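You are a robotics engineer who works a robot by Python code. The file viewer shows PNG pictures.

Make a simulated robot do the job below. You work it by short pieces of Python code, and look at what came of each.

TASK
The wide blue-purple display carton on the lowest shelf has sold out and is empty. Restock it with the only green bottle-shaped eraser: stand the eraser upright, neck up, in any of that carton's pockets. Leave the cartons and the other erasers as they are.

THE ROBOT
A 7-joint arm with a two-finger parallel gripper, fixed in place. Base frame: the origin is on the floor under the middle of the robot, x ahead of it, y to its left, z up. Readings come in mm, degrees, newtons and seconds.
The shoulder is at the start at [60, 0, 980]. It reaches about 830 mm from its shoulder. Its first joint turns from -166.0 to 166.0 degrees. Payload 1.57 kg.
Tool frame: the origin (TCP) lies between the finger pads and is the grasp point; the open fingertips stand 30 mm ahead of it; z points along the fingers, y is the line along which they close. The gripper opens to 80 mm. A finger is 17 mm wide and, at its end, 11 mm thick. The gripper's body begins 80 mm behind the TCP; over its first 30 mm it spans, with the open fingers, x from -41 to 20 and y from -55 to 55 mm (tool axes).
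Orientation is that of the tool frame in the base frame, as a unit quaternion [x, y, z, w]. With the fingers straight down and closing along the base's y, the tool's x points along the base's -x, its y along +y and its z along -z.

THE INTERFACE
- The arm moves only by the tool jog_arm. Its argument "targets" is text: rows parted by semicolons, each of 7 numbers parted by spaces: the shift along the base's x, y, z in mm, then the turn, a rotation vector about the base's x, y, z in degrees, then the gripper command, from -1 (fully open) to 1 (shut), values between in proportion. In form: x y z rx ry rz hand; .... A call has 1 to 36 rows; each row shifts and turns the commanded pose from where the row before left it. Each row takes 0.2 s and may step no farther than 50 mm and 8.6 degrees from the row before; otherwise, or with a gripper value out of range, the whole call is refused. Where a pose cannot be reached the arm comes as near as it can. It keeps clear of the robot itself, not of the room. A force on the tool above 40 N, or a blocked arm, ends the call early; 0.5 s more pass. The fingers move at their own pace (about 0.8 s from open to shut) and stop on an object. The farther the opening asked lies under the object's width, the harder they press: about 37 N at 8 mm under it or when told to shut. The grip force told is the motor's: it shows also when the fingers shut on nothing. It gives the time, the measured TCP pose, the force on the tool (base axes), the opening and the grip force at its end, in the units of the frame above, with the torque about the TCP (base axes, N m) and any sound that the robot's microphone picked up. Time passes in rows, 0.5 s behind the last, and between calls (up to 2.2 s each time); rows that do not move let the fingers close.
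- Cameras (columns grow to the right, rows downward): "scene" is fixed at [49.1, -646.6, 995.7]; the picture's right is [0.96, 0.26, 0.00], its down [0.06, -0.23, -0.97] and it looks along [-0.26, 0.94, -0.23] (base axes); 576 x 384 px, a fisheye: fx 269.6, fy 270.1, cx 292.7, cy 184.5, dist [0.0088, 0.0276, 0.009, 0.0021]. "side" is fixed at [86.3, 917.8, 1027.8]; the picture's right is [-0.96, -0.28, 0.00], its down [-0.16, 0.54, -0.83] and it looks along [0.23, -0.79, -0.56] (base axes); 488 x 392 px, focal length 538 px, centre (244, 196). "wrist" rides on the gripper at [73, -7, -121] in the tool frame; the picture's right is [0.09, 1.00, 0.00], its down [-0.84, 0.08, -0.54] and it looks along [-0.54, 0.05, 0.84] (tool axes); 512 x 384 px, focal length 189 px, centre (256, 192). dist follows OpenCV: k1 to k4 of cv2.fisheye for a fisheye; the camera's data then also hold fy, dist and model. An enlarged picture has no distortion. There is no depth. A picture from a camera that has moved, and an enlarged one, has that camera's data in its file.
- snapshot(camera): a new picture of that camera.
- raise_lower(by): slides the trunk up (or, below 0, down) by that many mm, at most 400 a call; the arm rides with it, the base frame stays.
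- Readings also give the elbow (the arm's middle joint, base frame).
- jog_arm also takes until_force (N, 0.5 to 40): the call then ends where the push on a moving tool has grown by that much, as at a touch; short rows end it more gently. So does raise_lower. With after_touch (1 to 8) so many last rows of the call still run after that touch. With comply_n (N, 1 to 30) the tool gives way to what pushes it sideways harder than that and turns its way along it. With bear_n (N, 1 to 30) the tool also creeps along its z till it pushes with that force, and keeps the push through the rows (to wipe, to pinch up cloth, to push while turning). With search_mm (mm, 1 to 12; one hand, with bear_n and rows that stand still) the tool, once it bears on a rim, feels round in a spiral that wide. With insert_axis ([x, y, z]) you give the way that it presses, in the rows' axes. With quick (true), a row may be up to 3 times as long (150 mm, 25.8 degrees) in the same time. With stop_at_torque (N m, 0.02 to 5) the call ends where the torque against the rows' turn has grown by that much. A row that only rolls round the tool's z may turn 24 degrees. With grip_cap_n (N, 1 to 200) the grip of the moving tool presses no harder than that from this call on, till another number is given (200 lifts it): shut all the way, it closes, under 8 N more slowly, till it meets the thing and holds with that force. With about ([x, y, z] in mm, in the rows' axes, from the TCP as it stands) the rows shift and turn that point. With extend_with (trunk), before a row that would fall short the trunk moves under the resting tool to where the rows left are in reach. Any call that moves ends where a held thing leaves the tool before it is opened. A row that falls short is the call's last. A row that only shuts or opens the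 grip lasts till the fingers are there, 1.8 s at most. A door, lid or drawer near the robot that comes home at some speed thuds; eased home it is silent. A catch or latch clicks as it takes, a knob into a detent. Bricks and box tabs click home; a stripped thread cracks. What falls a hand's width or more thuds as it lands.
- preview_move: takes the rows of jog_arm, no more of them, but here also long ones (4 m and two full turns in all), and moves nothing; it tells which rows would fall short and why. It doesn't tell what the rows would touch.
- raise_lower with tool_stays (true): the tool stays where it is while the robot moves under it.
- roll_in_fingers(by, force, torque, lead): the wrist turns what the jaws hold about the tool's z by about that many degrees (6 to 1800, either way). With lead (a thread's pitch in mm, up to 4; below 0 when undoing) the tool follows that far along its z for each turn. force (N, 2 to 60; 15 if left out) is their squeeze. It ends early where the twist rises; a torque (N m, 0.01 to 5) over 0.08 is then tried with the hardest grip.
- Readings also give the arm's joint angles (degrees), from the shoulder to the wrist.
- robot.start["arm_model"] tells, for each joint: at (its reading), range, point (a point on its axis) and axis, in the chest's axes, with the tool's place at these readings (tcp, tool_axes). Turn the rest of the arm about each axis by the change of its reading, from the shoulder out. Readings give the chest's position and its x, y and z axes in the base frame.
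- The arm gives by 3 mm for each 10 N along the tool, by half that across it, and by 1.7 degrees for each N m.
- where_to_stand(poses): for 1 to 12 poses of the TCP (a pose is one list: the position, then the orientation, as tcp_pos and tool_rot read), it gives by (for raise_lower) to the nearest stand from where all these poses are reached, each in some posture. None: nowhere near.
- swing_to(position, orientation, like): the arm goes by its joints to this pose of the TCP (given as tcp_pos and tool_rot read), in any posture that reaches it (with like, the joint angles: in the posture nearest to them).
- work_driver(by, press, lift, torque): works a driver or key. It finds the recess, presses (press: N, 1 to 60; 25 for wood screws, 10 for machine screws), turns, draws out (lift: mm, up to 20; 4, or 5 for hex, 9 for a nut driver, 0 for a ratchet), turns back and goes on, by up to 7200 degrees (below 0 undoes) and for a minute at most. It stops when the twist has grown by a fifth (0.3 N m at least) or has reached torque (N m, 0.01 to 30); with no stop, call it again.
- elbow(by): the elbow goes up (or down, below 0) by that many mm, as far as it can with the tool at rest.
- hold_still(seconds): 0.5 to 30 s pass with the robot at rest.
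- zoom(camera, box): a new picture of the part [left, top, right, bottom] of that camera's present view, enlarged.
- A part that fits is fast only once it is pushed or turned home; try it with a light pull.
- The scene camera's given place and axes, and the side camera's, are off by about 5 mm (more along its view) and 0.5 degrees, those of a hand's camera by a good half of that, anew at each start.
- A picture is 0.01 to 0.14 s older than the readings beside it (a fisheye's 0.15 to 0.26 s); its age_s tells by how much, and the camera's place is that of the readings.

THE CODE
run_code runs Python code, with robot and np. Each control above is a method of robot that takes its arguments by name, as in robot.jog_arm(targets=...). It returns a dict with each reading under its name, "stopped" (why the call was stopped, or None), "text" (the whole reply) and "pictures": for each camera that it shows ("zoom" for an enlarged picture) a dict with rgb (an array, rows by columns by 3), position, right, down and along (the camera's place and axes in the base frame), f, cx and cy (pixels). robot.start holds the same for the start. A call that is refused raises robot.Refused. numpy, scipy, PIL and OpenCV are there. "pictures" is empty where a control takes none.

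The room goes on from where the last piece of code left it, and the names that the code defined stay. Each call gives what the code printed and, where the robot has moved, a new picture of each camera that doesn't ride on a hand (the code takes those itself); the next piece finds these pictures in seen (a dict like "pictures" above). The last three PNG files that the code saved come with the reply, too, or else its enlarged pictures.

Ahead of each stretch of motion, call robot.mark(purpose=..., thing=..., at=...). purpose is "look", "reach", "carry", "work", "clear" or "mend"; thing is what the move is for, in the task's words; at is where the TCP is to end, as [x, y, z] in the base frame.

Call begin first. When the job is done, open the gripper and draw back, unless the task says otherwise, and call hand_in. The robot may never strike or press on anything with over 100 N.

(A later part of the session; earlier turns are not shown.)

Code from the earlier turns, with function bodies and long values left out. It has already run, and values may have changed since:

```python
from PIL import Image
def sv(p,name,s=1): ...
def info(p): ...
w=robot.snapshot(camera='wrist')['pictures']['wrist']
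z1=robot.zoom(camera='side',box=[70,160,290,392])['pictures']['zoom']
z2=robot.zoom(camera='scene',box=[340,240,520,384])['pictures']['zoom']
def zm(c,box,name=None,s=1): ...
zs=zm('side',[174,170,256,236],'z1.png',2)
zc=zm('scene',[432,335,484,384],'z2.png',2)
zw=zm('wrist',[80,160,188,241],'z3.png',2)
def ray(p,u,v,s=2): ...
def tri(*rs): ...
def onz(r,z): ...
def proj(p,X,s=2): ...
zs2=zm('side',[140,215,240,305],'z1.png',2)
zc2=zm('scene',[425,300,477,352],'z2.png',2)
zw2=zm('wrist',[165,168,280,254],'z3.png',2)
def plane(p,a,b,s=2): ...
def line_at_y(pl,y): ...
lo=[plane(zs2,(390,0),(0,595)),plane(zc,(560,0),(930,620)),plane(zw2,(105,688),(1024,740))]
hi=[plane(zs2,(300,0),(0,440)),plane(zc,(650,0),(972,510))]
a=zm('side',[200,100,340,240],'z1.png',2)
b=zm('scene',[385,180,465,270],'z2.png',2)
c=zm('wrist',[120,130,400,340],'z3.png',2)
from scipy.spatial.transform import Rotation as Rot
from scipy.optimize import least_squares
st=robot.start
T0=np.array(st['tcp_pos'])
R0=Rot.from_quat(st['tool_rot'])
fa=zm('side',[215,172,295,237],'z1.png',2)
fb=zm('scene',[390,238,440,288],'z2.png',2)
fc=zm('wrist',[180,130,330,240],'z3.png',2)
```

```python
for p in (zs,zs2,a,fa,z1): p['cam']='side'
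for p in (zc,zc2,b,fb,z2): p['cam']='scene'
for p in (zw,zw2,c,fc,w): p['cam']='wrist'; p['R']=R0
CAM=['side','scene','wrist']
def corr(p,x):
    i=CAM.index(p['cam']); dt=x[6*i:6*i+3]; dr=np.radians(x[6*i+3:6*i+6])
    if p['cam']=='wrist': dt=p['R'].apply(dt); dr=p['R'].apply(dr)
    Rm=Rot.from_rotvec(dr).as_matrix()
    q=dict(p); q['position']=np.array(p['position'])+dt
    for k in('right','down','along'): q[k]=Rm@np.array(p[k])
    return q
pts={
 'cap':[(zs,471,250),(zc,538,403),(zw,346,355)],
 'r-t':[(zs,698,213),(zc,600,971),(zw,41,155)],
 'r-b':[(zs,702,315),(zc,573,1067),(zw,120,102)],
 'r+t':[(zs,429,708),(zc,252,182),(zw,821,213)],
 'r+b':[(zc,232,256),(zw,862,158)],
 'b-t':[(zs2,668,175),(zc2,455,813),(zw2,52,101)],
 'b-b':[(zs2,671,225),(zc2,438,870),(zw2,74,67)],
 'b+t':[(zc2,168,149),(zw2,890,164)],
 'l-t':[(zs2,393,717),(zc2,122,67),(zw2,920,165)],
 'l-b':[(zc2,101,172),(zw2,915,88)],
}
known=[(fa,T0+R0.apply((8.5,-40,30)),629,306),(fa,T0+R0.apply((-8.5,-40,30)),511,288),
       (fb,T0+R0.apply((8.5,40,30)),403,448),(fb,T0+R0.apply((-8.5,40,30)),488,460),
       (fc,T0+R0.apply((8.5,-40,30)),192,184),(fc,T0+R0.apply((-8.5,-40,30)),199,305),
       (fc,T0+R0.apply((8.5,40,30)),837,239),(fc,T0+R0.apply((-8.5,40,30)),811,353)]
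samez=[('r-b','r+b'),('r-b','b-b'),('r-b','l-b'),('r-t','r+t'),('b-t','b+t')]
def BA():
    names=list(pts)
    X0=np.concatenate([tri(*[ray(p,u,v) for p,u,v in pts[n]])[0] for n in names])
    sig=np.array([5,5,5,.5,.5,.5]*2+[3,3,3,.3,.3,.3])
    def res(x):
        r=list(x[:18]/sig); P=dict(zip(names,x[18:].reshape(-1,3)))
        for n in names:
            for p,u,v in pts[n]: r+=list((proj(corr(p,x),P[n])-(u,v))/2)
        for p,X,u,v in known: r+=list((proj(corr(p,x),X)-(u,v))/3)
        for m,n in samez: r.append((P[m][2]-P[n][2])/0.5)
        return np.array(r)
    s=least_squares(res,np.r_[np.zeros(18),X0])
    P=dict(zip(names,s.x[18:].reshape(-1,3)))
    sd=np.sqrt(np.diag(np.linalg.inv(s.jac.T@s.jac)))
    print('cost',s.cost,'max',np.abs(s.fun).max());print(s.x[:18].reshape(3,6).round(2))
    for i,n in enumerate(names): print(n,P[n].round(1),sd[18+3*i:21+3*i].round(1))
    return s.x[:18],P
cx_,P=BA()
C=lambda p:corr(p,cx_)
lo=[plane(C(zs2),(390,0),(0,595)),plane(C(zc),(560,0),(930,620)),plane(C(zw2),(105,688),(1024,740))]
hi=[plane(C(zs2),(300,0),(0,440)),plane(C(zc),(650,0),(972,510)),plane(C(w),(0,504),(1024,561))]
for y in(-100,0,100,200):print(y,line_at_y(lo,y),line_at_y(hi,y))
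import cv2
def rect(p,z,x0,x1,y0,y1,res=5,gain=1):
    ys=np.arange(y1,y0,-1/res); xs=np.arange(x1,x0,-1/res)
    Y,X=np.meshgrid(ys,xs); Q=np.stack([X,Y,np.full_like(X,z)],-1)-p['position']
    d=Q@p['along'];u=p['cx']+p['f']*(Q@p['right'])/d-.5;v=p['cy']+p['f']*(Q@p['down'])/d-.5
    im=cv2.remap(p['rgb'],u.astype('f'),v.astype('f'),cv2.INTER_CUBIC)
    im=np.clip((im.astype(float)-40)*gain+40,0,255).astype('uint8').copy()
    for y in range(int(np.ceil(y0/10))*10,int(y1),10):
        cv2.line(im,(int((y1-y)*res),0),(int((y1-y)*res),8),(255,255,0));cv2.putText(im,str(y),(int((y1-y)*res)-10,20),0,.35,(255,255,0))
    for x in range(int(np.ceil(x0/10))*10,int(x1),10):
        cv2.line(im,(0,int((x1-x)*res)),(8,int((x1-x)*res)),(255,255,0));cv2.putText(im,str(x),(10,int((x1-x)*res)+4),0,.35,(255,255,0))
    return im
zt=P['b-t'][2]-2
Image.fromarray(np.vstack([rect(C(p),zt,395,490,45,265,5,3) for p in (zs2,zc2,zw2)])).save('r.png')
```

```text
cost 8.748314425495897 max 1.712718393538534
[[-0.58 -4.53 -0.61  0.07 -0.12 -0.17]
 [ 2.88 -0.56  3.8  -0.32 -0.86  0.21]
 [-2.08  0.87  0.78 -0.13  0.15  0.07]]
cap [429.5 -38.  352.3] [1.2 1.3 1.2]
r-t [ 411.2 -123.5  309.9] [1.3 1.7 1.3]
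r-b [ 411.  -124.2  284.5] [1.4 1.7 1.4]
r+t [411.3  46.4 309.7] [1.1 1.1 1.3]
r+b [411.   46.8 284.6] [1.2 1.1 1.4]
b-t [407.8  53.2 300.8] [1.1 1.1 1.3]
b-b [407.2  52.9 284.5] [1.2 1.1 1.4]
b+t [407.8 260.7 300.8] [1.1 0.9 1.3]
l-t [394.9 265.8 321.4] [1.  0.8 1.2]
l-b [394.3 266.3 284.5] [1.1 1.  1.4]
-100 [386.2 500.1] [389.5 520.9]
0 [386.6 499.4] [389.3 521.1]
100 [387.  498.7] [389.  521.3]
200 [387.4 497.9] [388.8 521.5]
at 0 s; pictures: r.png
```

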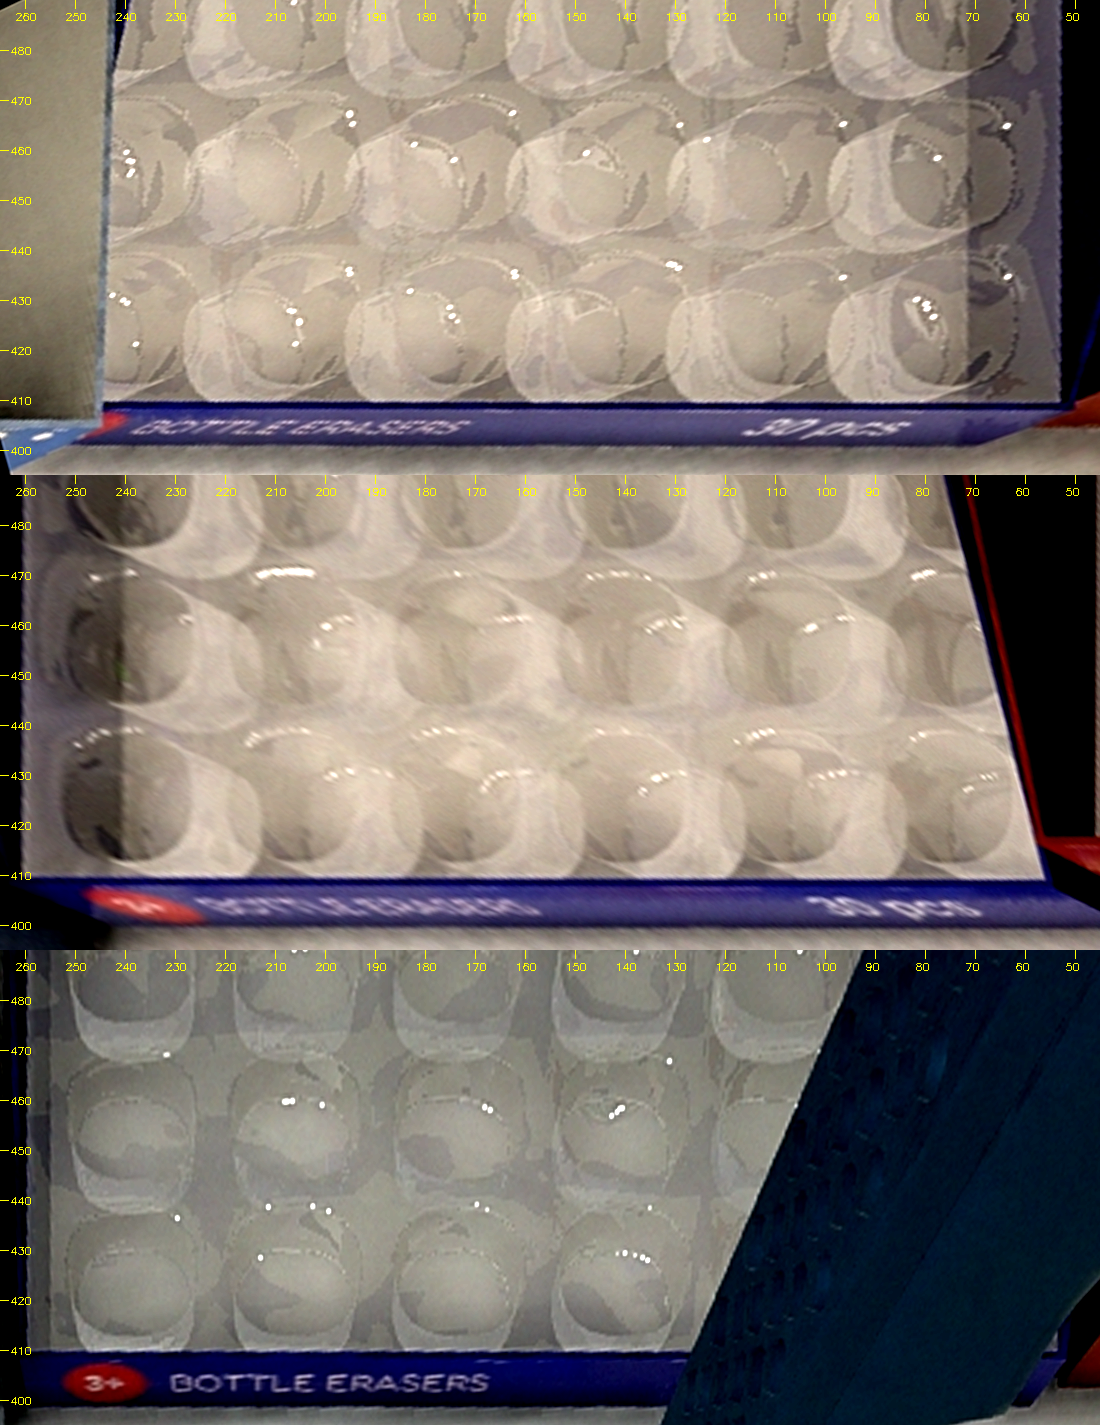

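```python
def vrect(p,Pc,half=30,z0=275,z1=365,res=8,gain=2):
    # view on the vertical plane through Pc, facing the camera
    h=np.array(Pc[:2])-p['position'][:2];h/=np.linalg.norm(h);e=np.array([h[1],-h[0],0])
    S,Z=np.meshgrid(np.arange(-half,half,1/res),np.arange(z1,z0,-1/res))
    Q=np.array([Pc[0],Pc[1],0])+S[...,None]*e+Z[...,None]*np.array([0,0,1])-p['position']
    d=Q@p['along'];u=p['cx']+p['f']*(Q@p['right'])/d-.5;v=p['cy']+p['f']*(Q@p['down'])/d-.5
    im=cv2.remap(p['rgb'],u.astype('f'),v.astype('f'),cv2.INTER_CUBIC)
    im=np.clip(im.astype(float)*gain,0,255).astype('uint8').copy()
    for z in range(int(np.ceil(z0/10))*10,int(z1),10):
        cv2.line(im,(0,int((z1-z)*res)),(8,int((z1-z)*res)),(255,255,0));cv2.putText(im,str(z),(10,int((z1-z)*res)+4),0,.35,(255,255,0))
        cv2.line(im,(half*res-3,int((z1-z)*res)),(half*res+3,int((z1-z)*res)),(255,255,0))
    cv2.line(im,(half*res,0),(half*res,im.shape[0]),(255,255,0))
    return im
Image.fromarray(np.hstack([vrect(C(p),P['cap']) for p in (zs,zc,zw)])).save('v.png')
Image.fromarray(np.vstack([rect(C(p),zt,395,490,-130,60,5,2.5) for p in (zs,zc,zw)])).save('r.png')
print('basket handle split',tri(ray(C(fc),711,260),ray(C(zc2),20,220)))
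def Rp(th): return Rot.from_euler('y',-(90-th),degrees=True)*Rot.from_quat([0,1,0,0])
for th in (35,40,45):
    Rq=Rp(th); zt_=Rq.apply([0,0,1])
    ps=[list(np.array(g)-15*zt_)+list(Rq.as_quat()) for g in ([429.5,-38,320],[425.5,107,320],[425.5,107,355],[380,-38,365])]
    print(th,zt_.round(2),robot.where_to_stand(poses=ps)['text'])
    d=np.array([380,-38,365])-15*zt_-T0
    print(robot.preview_move(targets=f"{d[0]} {d[1]} {d[2]} 0 {-(90-th)} 0 0; 49 0 -45 0 0 0 0; 0 0 35 0 0 0 0; -4 145 0 0 0 0 0; 0 0 -35 0 0 0 0")['text'])
```

```text
basket handle split (array([391.1, 311. , 226.6]), [0.8, 0.8])
35 [ 0.82  0.   -0.57] by: -100.0
every row is in reach
40 [ 0.77  0.   -0.64] by: -100.0
every row is in reach
45 [ 0.71  0.   -0.71] by: -100.0
every row is in reach
at 0 s; pictures: scene, side, v.png, r.png
```

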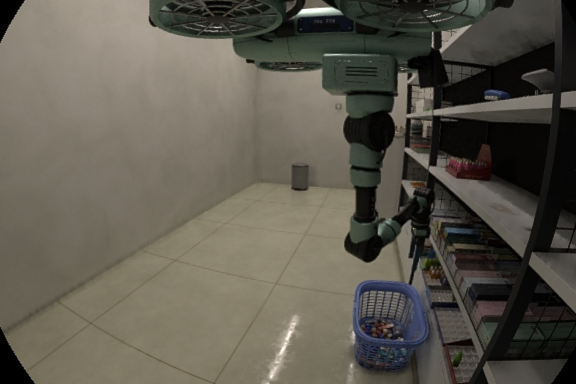

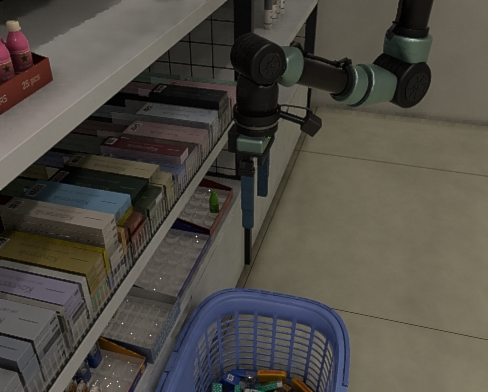

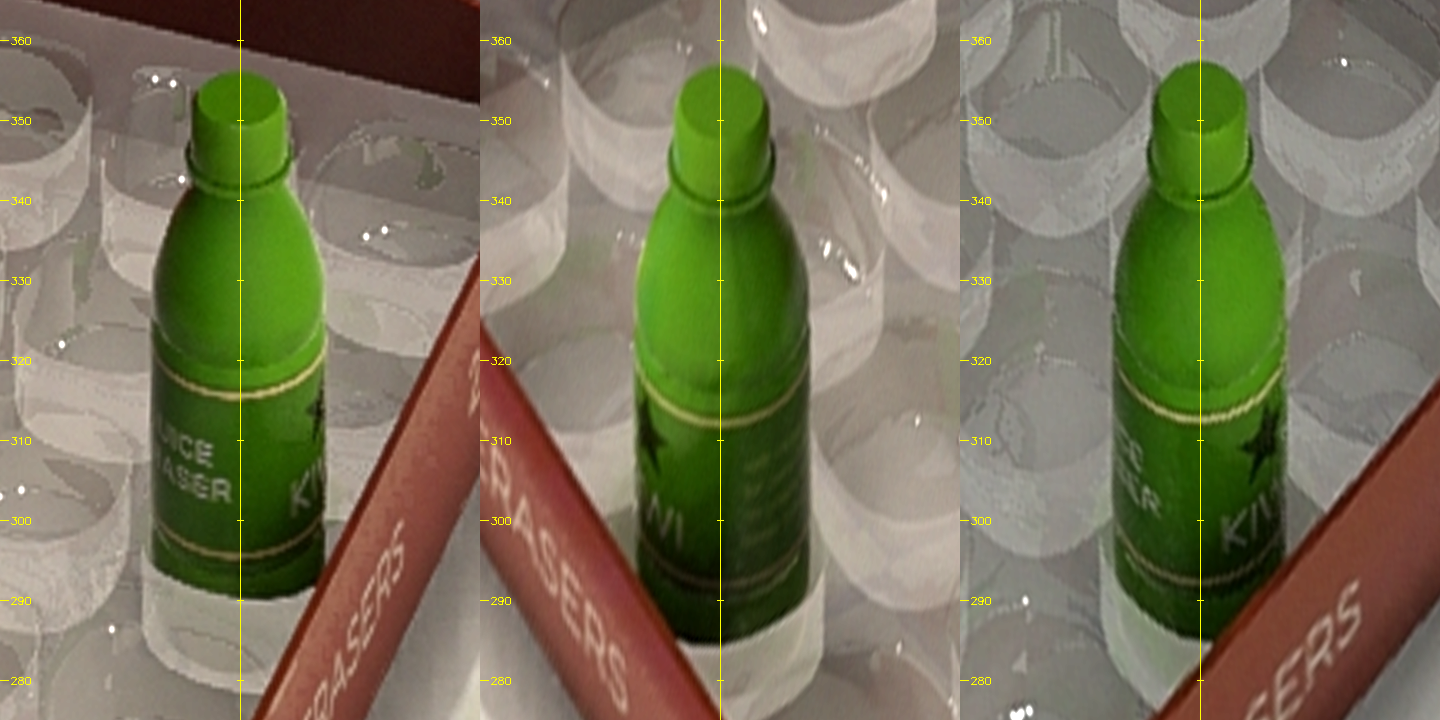

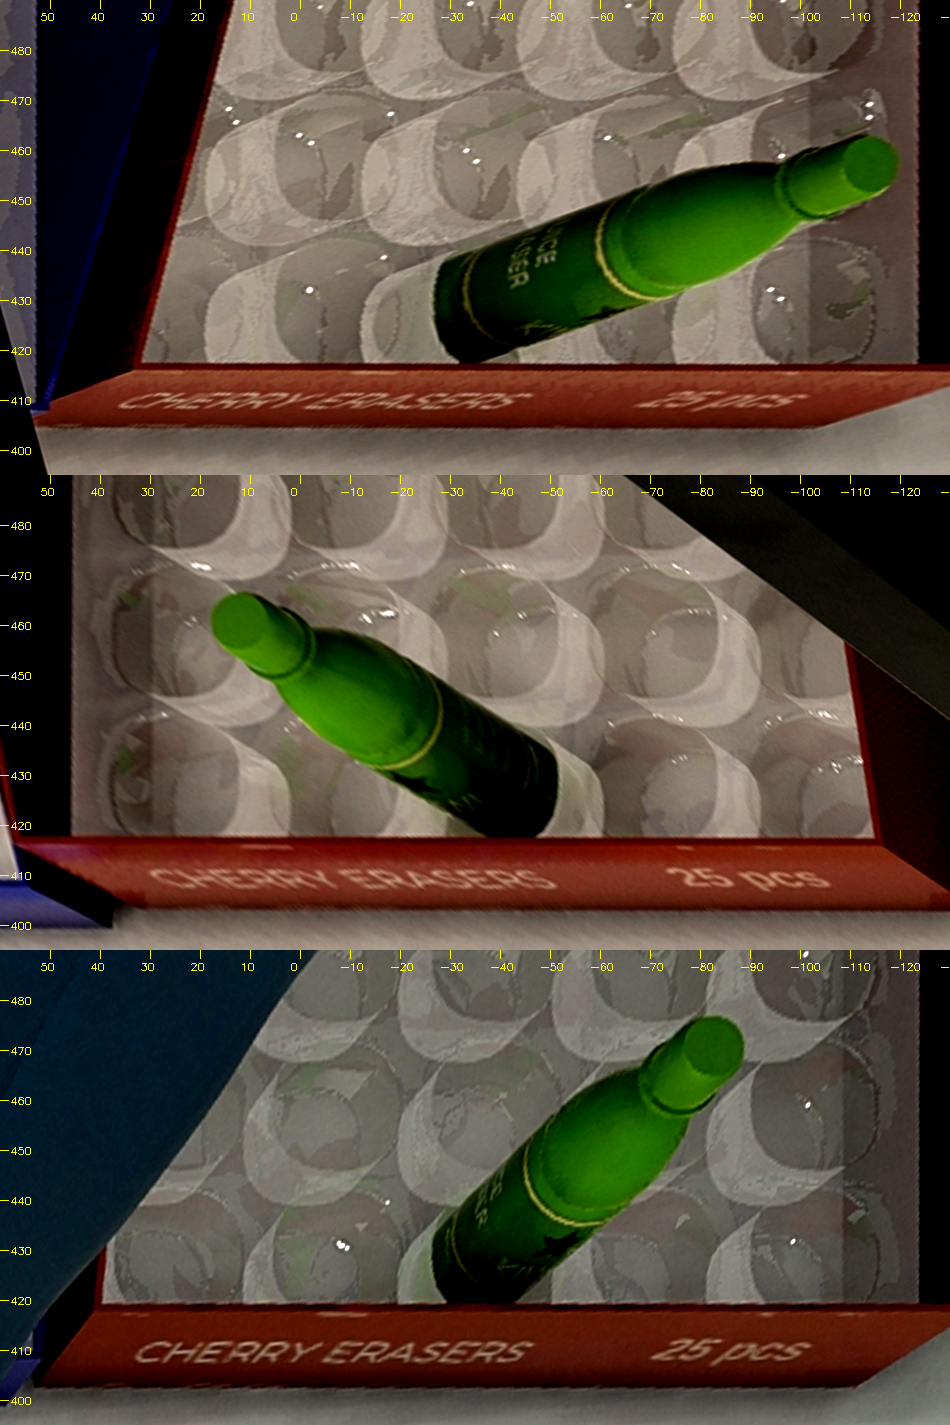

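```python
TH=40; RG=Rp(TH); ZG=RG.apply([0,0,1])
G=np.array([429.5,-38,321.]); AHEAD=15
TG=G-AHEAD*ZG
last=dict(robot.start)
def gw(mm): return 1-mm/40
def rows_to(T,Rt,g0,g1,n,frm=None):
    p0=np.array(last['tcp_pos'],float) if frm is None else np.array(frm,float)
    rv=np.zeros(3) if Rt is None else (Rt*Rot.from_quat(last['tool_rot']).inv()).as_rotvec(degrees=True)
    t=np.linspace(0,1,n+1); s=t*t*(3-2*t)
    return [list((T-p0)*ds)+list(rv*ds)+[g0+(g1-g0)*si] for ds,si in zip(np.diff(s),s[1:])]
def txt(rows): return '; '.join(' '.join(f'{v:.3f}' for v in r) for r in rows)
PRE=TG-55*ZG
rows=rows_to(PRE,RG,-1,gw(46),15)
print(robot.preview_move(targets=txt(rows))['text'])
robot.mark(purpose='reach',thing='green bottle-shaped eraser',at=[float(v) for v in TG.round(1)])
last=robot.jog_arm(targets=txt(rows)); print(PRE,last['text'])
def wz(box=None,name=None,s=2):
    r=robot.zoom(camera='wrist',box=box) if box else robot.snapshot(camera='wrist')
    p=r['pictures']['zoom' if box else 'wrist'];p['cam']='wrist';p['R']=Rot.from_quat(last['tool_rot'])
    if name: sv(p,name,s)
    return p
def fz(cam,box,name=None,s=2):
    p=robot.zoom(camera=cam,box=box)['pictures']['zoom'];p['cam']=cam
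    if name: sv(p,name,s)
    return p
w1=wz(None,'z3.png')
s1=fz('side',[190,160,272,226],'z1.png')
c1=fz('scene',[425,328,480,380],'z2.png')
```

```text
every row is in reach
[375.87688898 -38.         365.99513268] time: 3.5
tcp_pos: [375.3, -38.4, 365.3]
tool_rot: [0.001, 0.907, 0.002, 0.422]
ft_force: [-0.6, -0.1, 0.6]
ft_torque: [-0.02, 0.03, -0.02]
gripper_width: 45.0
gripper_force: 0.0
joint angles: [-29.4, -26.6, 18.8, 81.8, -26.4, -8.7, 40.8]
elbow: [-31.3, -60.5, 697.5]
joints allow a turn about the tool's z of: [330.0, -340.0]
trunk travel left (down, up): [-355.0, 635.0]
chest position: [-0.6, 0.4, 980.6]
chest axes: [[1.0, 0.0, 0.0], [0.0, 1.0, 0.0], [0.0, 0.0, 1.0]]
at 4 s; pictures: scene, side, z3.png, z1.png, z2.png
```

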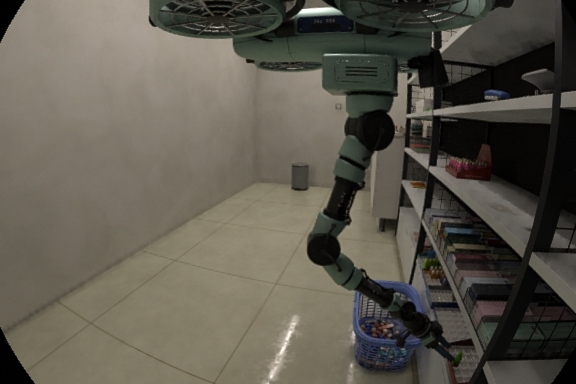

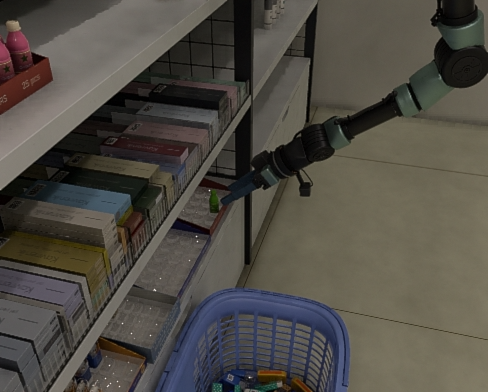

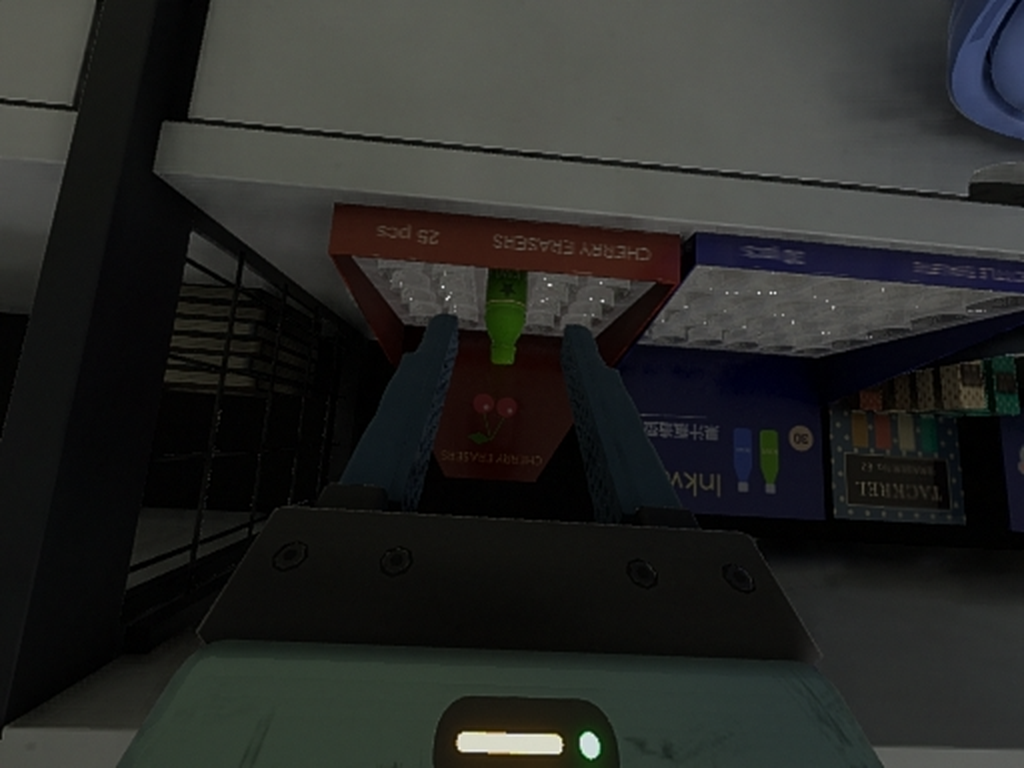

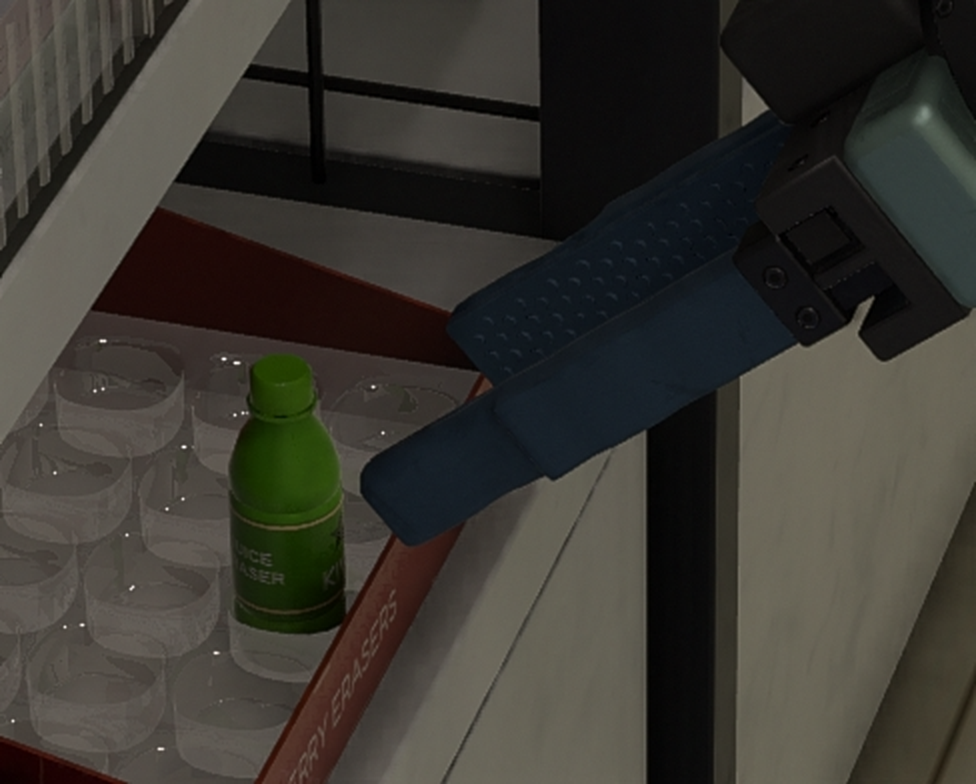

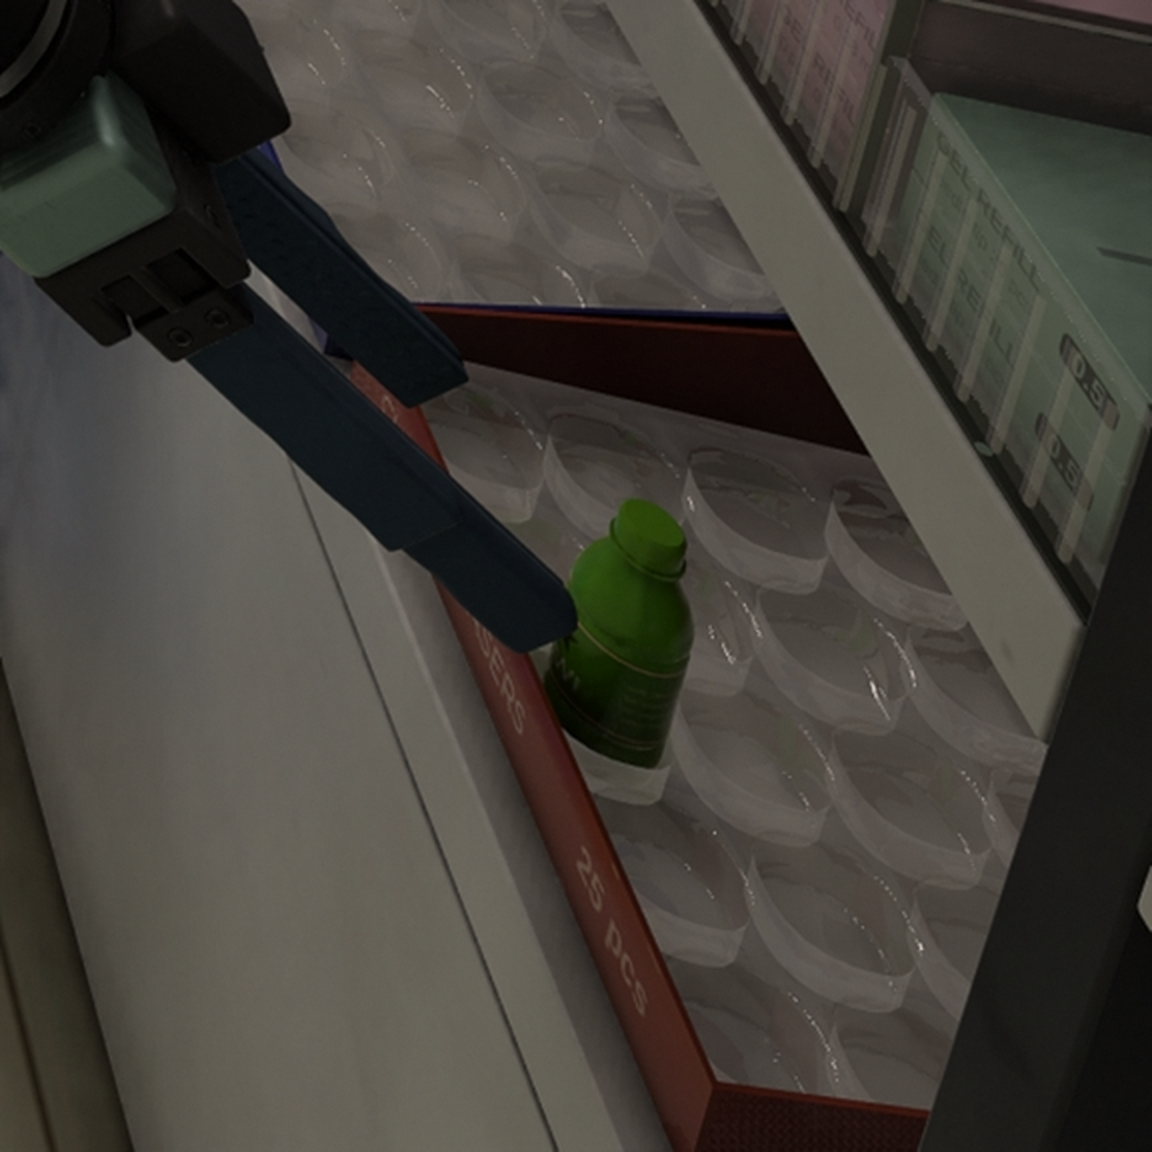

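```python
w2=wz([155,80,365,200],'z3.png')
w3=wz([210,125,300,192],'z2.png')
T1=np.array(last['tcp_pos']);R1=Rot.from_quat(last['tool_rot']);hw=last['gripper_width']/2
for n in P: print(n,proj(C(w2),P[n]).round(),proj(C(w3),P[n]).round())
for pt in [(8.5,-hw,30),(-8.5,-hw,30),(8.5,hw,30),(-8.5,hw,30)]:
    X=T1+R1.apply(pt);print(pt,proj(C(s1),X).round(),proj(C(c1),X).round(),proj(C(w3),X).round())
```

```text
cap [476. 586.] [484. 644.]
r-t [ 54. 321.] [-499.   27.]
r-b [ 66. 198.] [-472. -261.]
r+t [907. 394.] [1491.  198.]
r+b [910. 278.] [1499.  -75.]
b-t [949. 348.] [1589.   90.]
b-b [949. 271.] [1589.  -91.]
b+t [1895.  433.] [3796.  288.]
l-t [2036.  513.] [4125.  475.]
l-b [2015.  334.] [4076.   57.]
(8.5, -22.5, 30) [503. 391.] [498. 622.] [211. 360.]
(-8.5, -22.5, 30) [448. 326.] [568. 592.] [208. 564.]
(8.5, 22.5, 30) [433. 520.] [412. 425.] [810. 411.]
(-8.5, 22.5, 30) [375. 454.] [477. 395.] [775. 609.]
at 4 s; pictures: z3.png, z2.png
```

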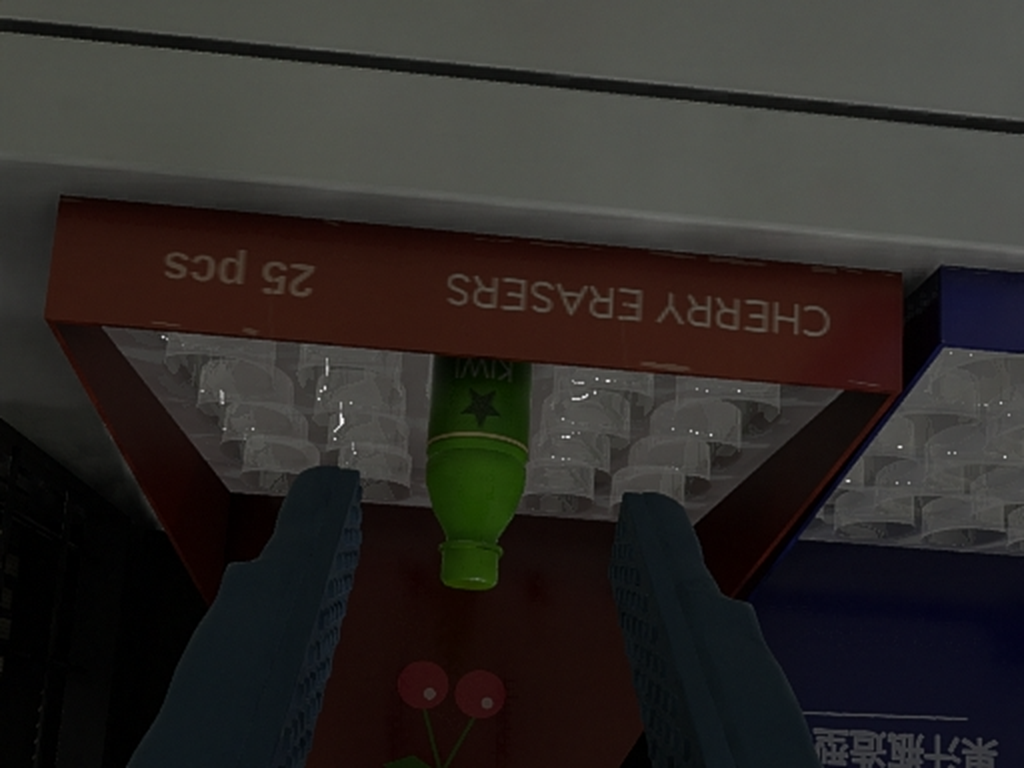

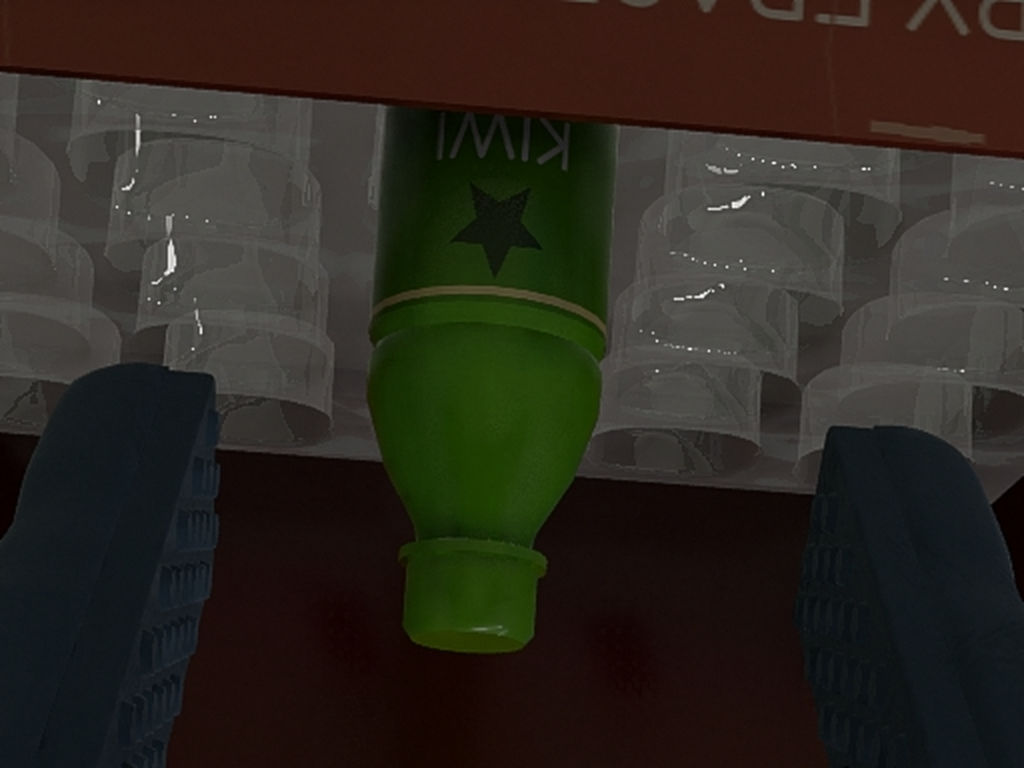

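```python
for p,T,R in((w,T0,R0),(w2,T1,R1)):
    print(R.inv().apply(p['position']-T).round(2),R.inv().apply(p['along']).round(4),R.inv().apply(p['right']).round(4))
pts['cap'].append((w3,469,641))
pts['r-t'].append((w2,46,319));pts['r-b'].append((w2,60,196));pts['r+t'].append((w2,901,392));pts['r+b'].append((w2,903,273))
pts['b-t'].append((w2,941,345));pts['b-b'].append((w2,941,267))
known+= [(w2,T1+R1.apply((8.5,-hw,30)),360,470),(w2,T1+R1.apply((8.5,hw,30)),623,492),
         (c1,T1+R1.apply((8.5,hw,30)),408,408),(c1,T1+R1.apply((-8.5,hw,30)),470,380),(s1,T1+R1.apply((-8.5,-hw,30)),445,328)]
cx_,P=BA()
for p,X,u,v in known: print(p['cam'],(proj(C(p),X)-(u,v)).round(1))
```

```text
[  73.81   -6.85 -120.1 ] [-0.5412  0.0483  0.8395] [0.0888 0.9961 0.    ]
[  73.52   -6.22 -121.51] [-0.5405  0.0502  0.8399] [ 0.0924  0.9957 -0.    ]
cost 21.119297834238708 max 2.1291768908625577
[[-0.95 -2.46 -0.39  0.   -0.12 -0.18]
 [ 2.39 -5.74  6.32 -0.32 -0.83  0.23]
 [-1.71  0.89  0.78 -0.03  0.13  0.09]]
cap [430.3 -39.8 351.6] [0.4 0.2 0.2]
r-t [ 412.  -125.9  308.9] [0.5 0.3 0.3]
r-b [ 411.8 -126.5  283.3] [0.5 0.3 0.3]
r+t [411.9  45.  308.7] [0.4 0.3 0.3]
r+b [411.6  45.3 283.2] [0.5 0.4 0.4]
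b-t [408.5  51.7 299.6] [0.5 0.4 0.4]
b-b [407.9  51.3 283.3] [0.5 0.4 0.4]
b+t [408.3 260.1 299.7] [0.8 0.6 0.6]
l-t [395.3 265.2 320.4] [0.7 0.5 0.7]
l-b [394.7 265.7 283.3] [0.8 0.6 0.5]
side [-0.   0.2]
side [ 0.  -0.3]
scene [-0.9 -1.6]
scene [-0.  -1.6]
wrist [3.8 2.3]
wrist [3.1 4.7]
wrist [ 1.6 -0.3]
wrist [-0.7  3.4]
wrist [ 0.  -4.2]
wrist [-6.4 -4.4]
scene [-1.4  5.7]
scene [0.7 3.6]
side [2.8 0.2]
at 4 s; pictures: none, as the robot has not moved
```

```python
def ony(r,y):
    o,d=r; return (o+d*(y-o[1])/d[1]).round(1)
print('red side wall',ony(ray(C(zc),680,209),45),'blue side wall',ony(ray(C(zc),668,191),51.5))
G=np.array([430.2,-39.6,318.5]); AHEAD=16; TG=G-AHEAD*ZG
cmd=PRE.copy()
rows=rows_to(TG,None,gw(46),gw(46),7,frm=cmd)+[[0,0,0,0,0,0,gw(46)],[0,0,0,0,0,0,1]]
robot.mark(purpose='reach',thing='green bottle-shaped eraser',at=[float(v) for v in TG.round(1)])
last=robot.jog_arm(targets=txt(rows),grip_cap_n=15); cmd=TG.copy(); print(TG,last['text'])
w4=wz([205,115,305,190],'z3.png')
s2=fz('side',[174,170,256,236],'z1.png')
c2=fz('scene',[425,328,480,380],'z2.png')
```

```text
red side wall [500.5  45.  329.4] blue side wall [501.3  51.5 327.7]
[417.94328891 -39.6        328.78460175] time: 7.0
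tcp_pos: [418.0, -40.5, 326.5]
tool_rot: [0.001, 0.907, 0.002, 0.422]
ft_force: [0.8, -0.1, 0.1]
mean force: [-0.21, -0.08, 0.12]
ft_torque: [-0.02, -0.01, -0.01]
gripper_width: 21.1
gripper_force: 12.5
joint angles: [-36.8, -14.3, 30.3, 63.3, -26.8, -1.7, 37.1]
elbow: [28.9, -41.5, 682.3]
joints allow a turn about the tool's z of: [250.0, -340.0]
trunk travel left (down, up): [-355.0, 635.0]
chest position: [-0.6, 0.4, 980.6]
chest axes: [[1.0, 0.0, 0.0], [0.0, 1.0, 0.0], [0.0, 0.0, 1.0]]
at 7 s; pictures: scene, side, z3.png, z1.png, z2.png
```

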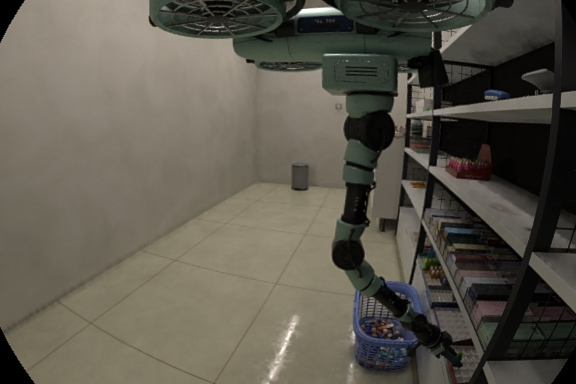

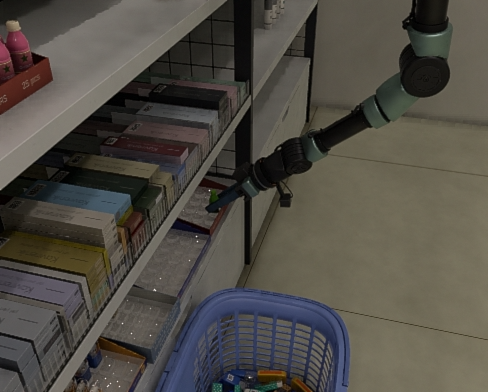

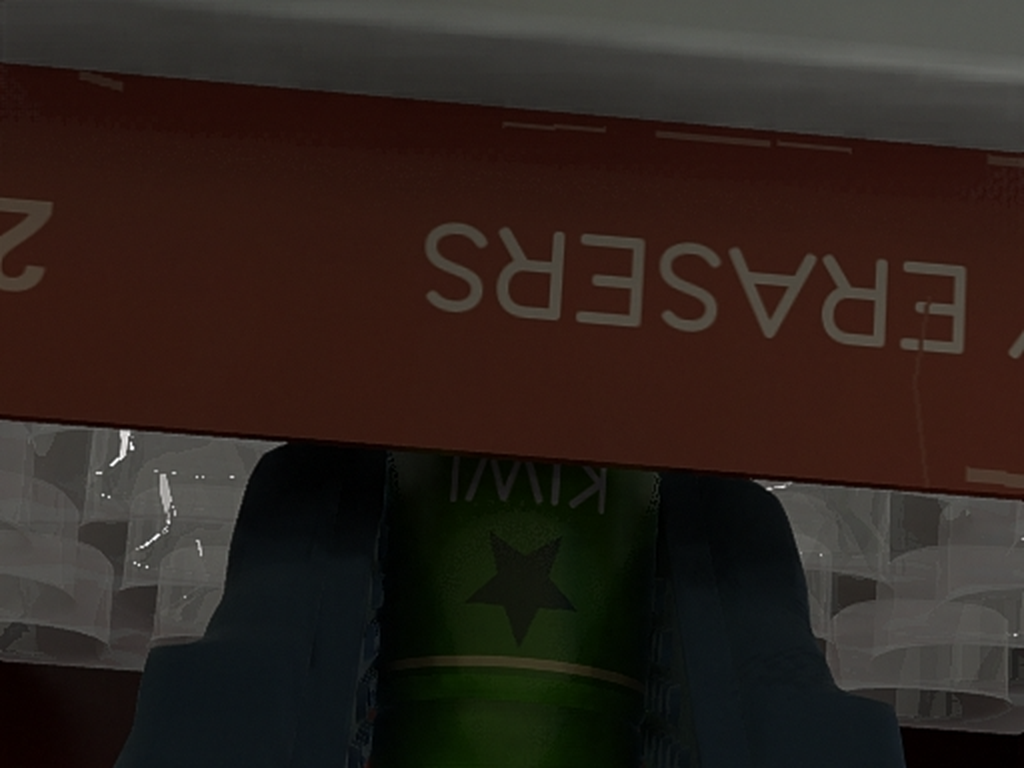

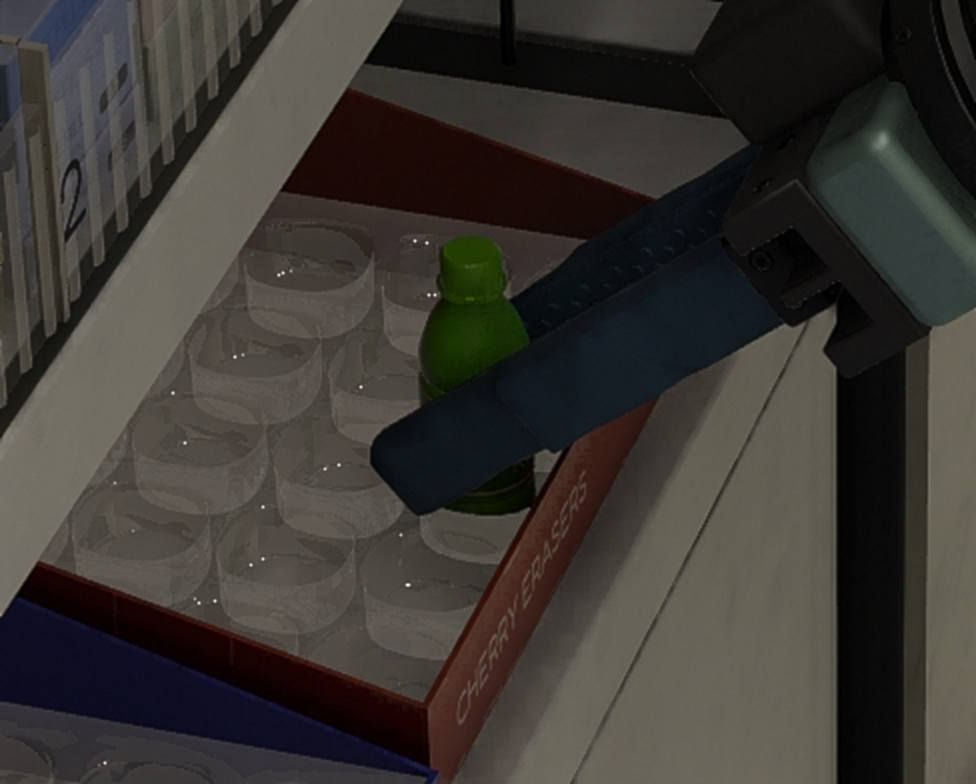

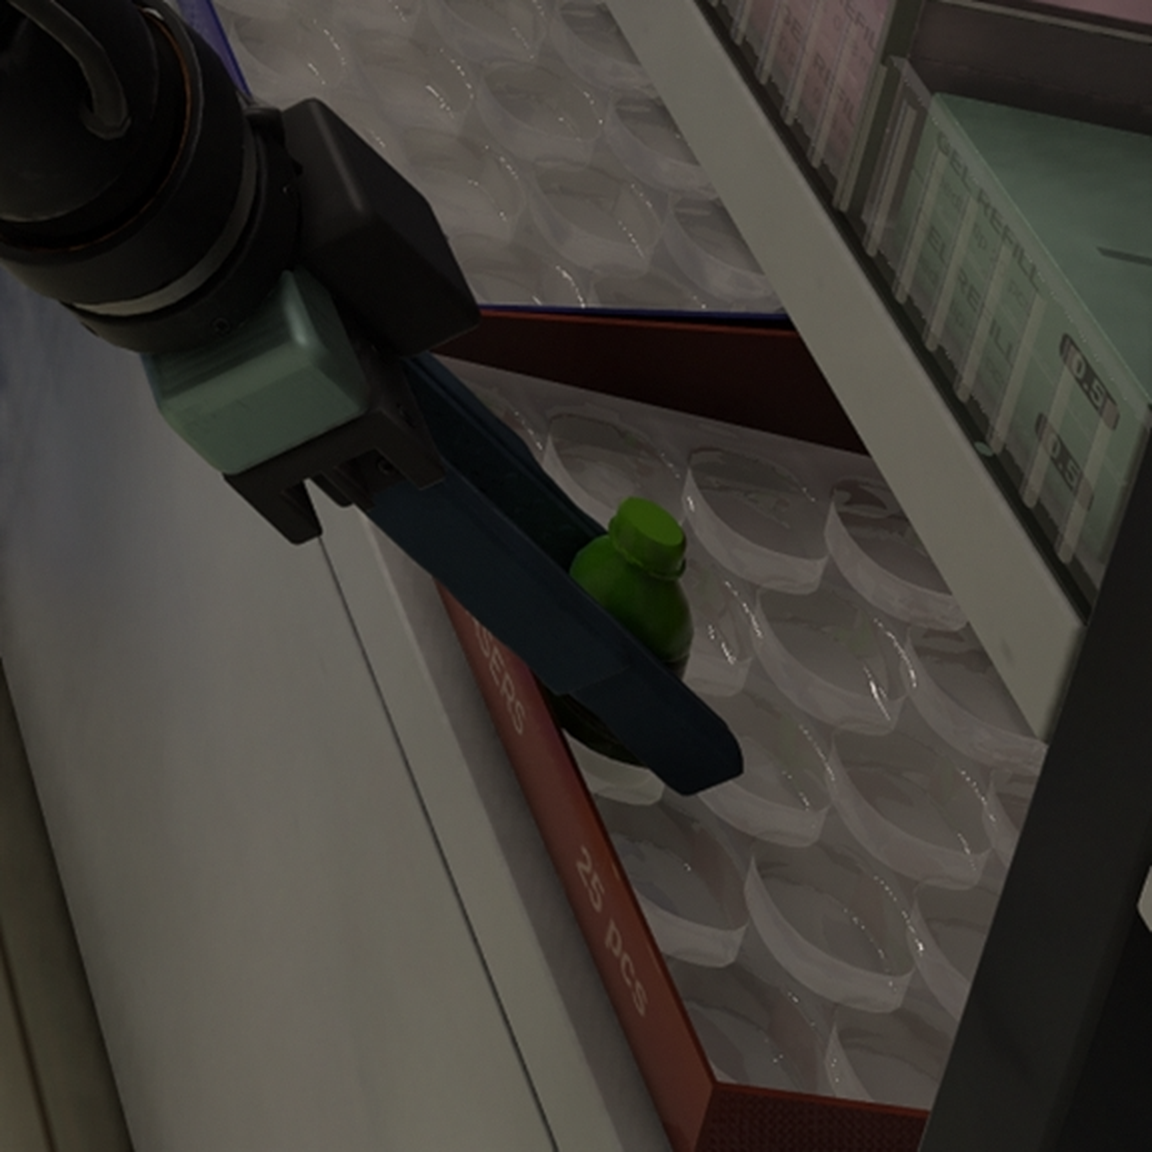

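```python
T2=np.array(last['tcp_pos']);R2=Rot.from_quat(last['tool_rot'])
print(R2.inv().apply(w4['position']-T2).round(2), w4['position']-w2['position'], TG-PRE)
zt=P['b-t'][2]-2
ims=[]
for p in (zs2,zc2,zw2):
    im=rect(C(p),zt,402,446,48,165,10,3)
    for y in (73.2,106.1,139):
        for a_ in range(0,360,20):
            cv2.circle(im,(int((165-y-13*np.cos(np.radians(a_)))*10),int((446-426.3-13*np.sin(np.radians(a_)))*10)),1,(255,0,0),-1)
    ims.append(im)
Image.fromarray(np.vstack(ims)).save('r.png')
```

```text
[  72.88   -6.31 -122.31] [ 42.5  -2.2 -37.8] [ 42.06639993  -1.6        -37.21053092]
at 7 s; pictures: r.png
```

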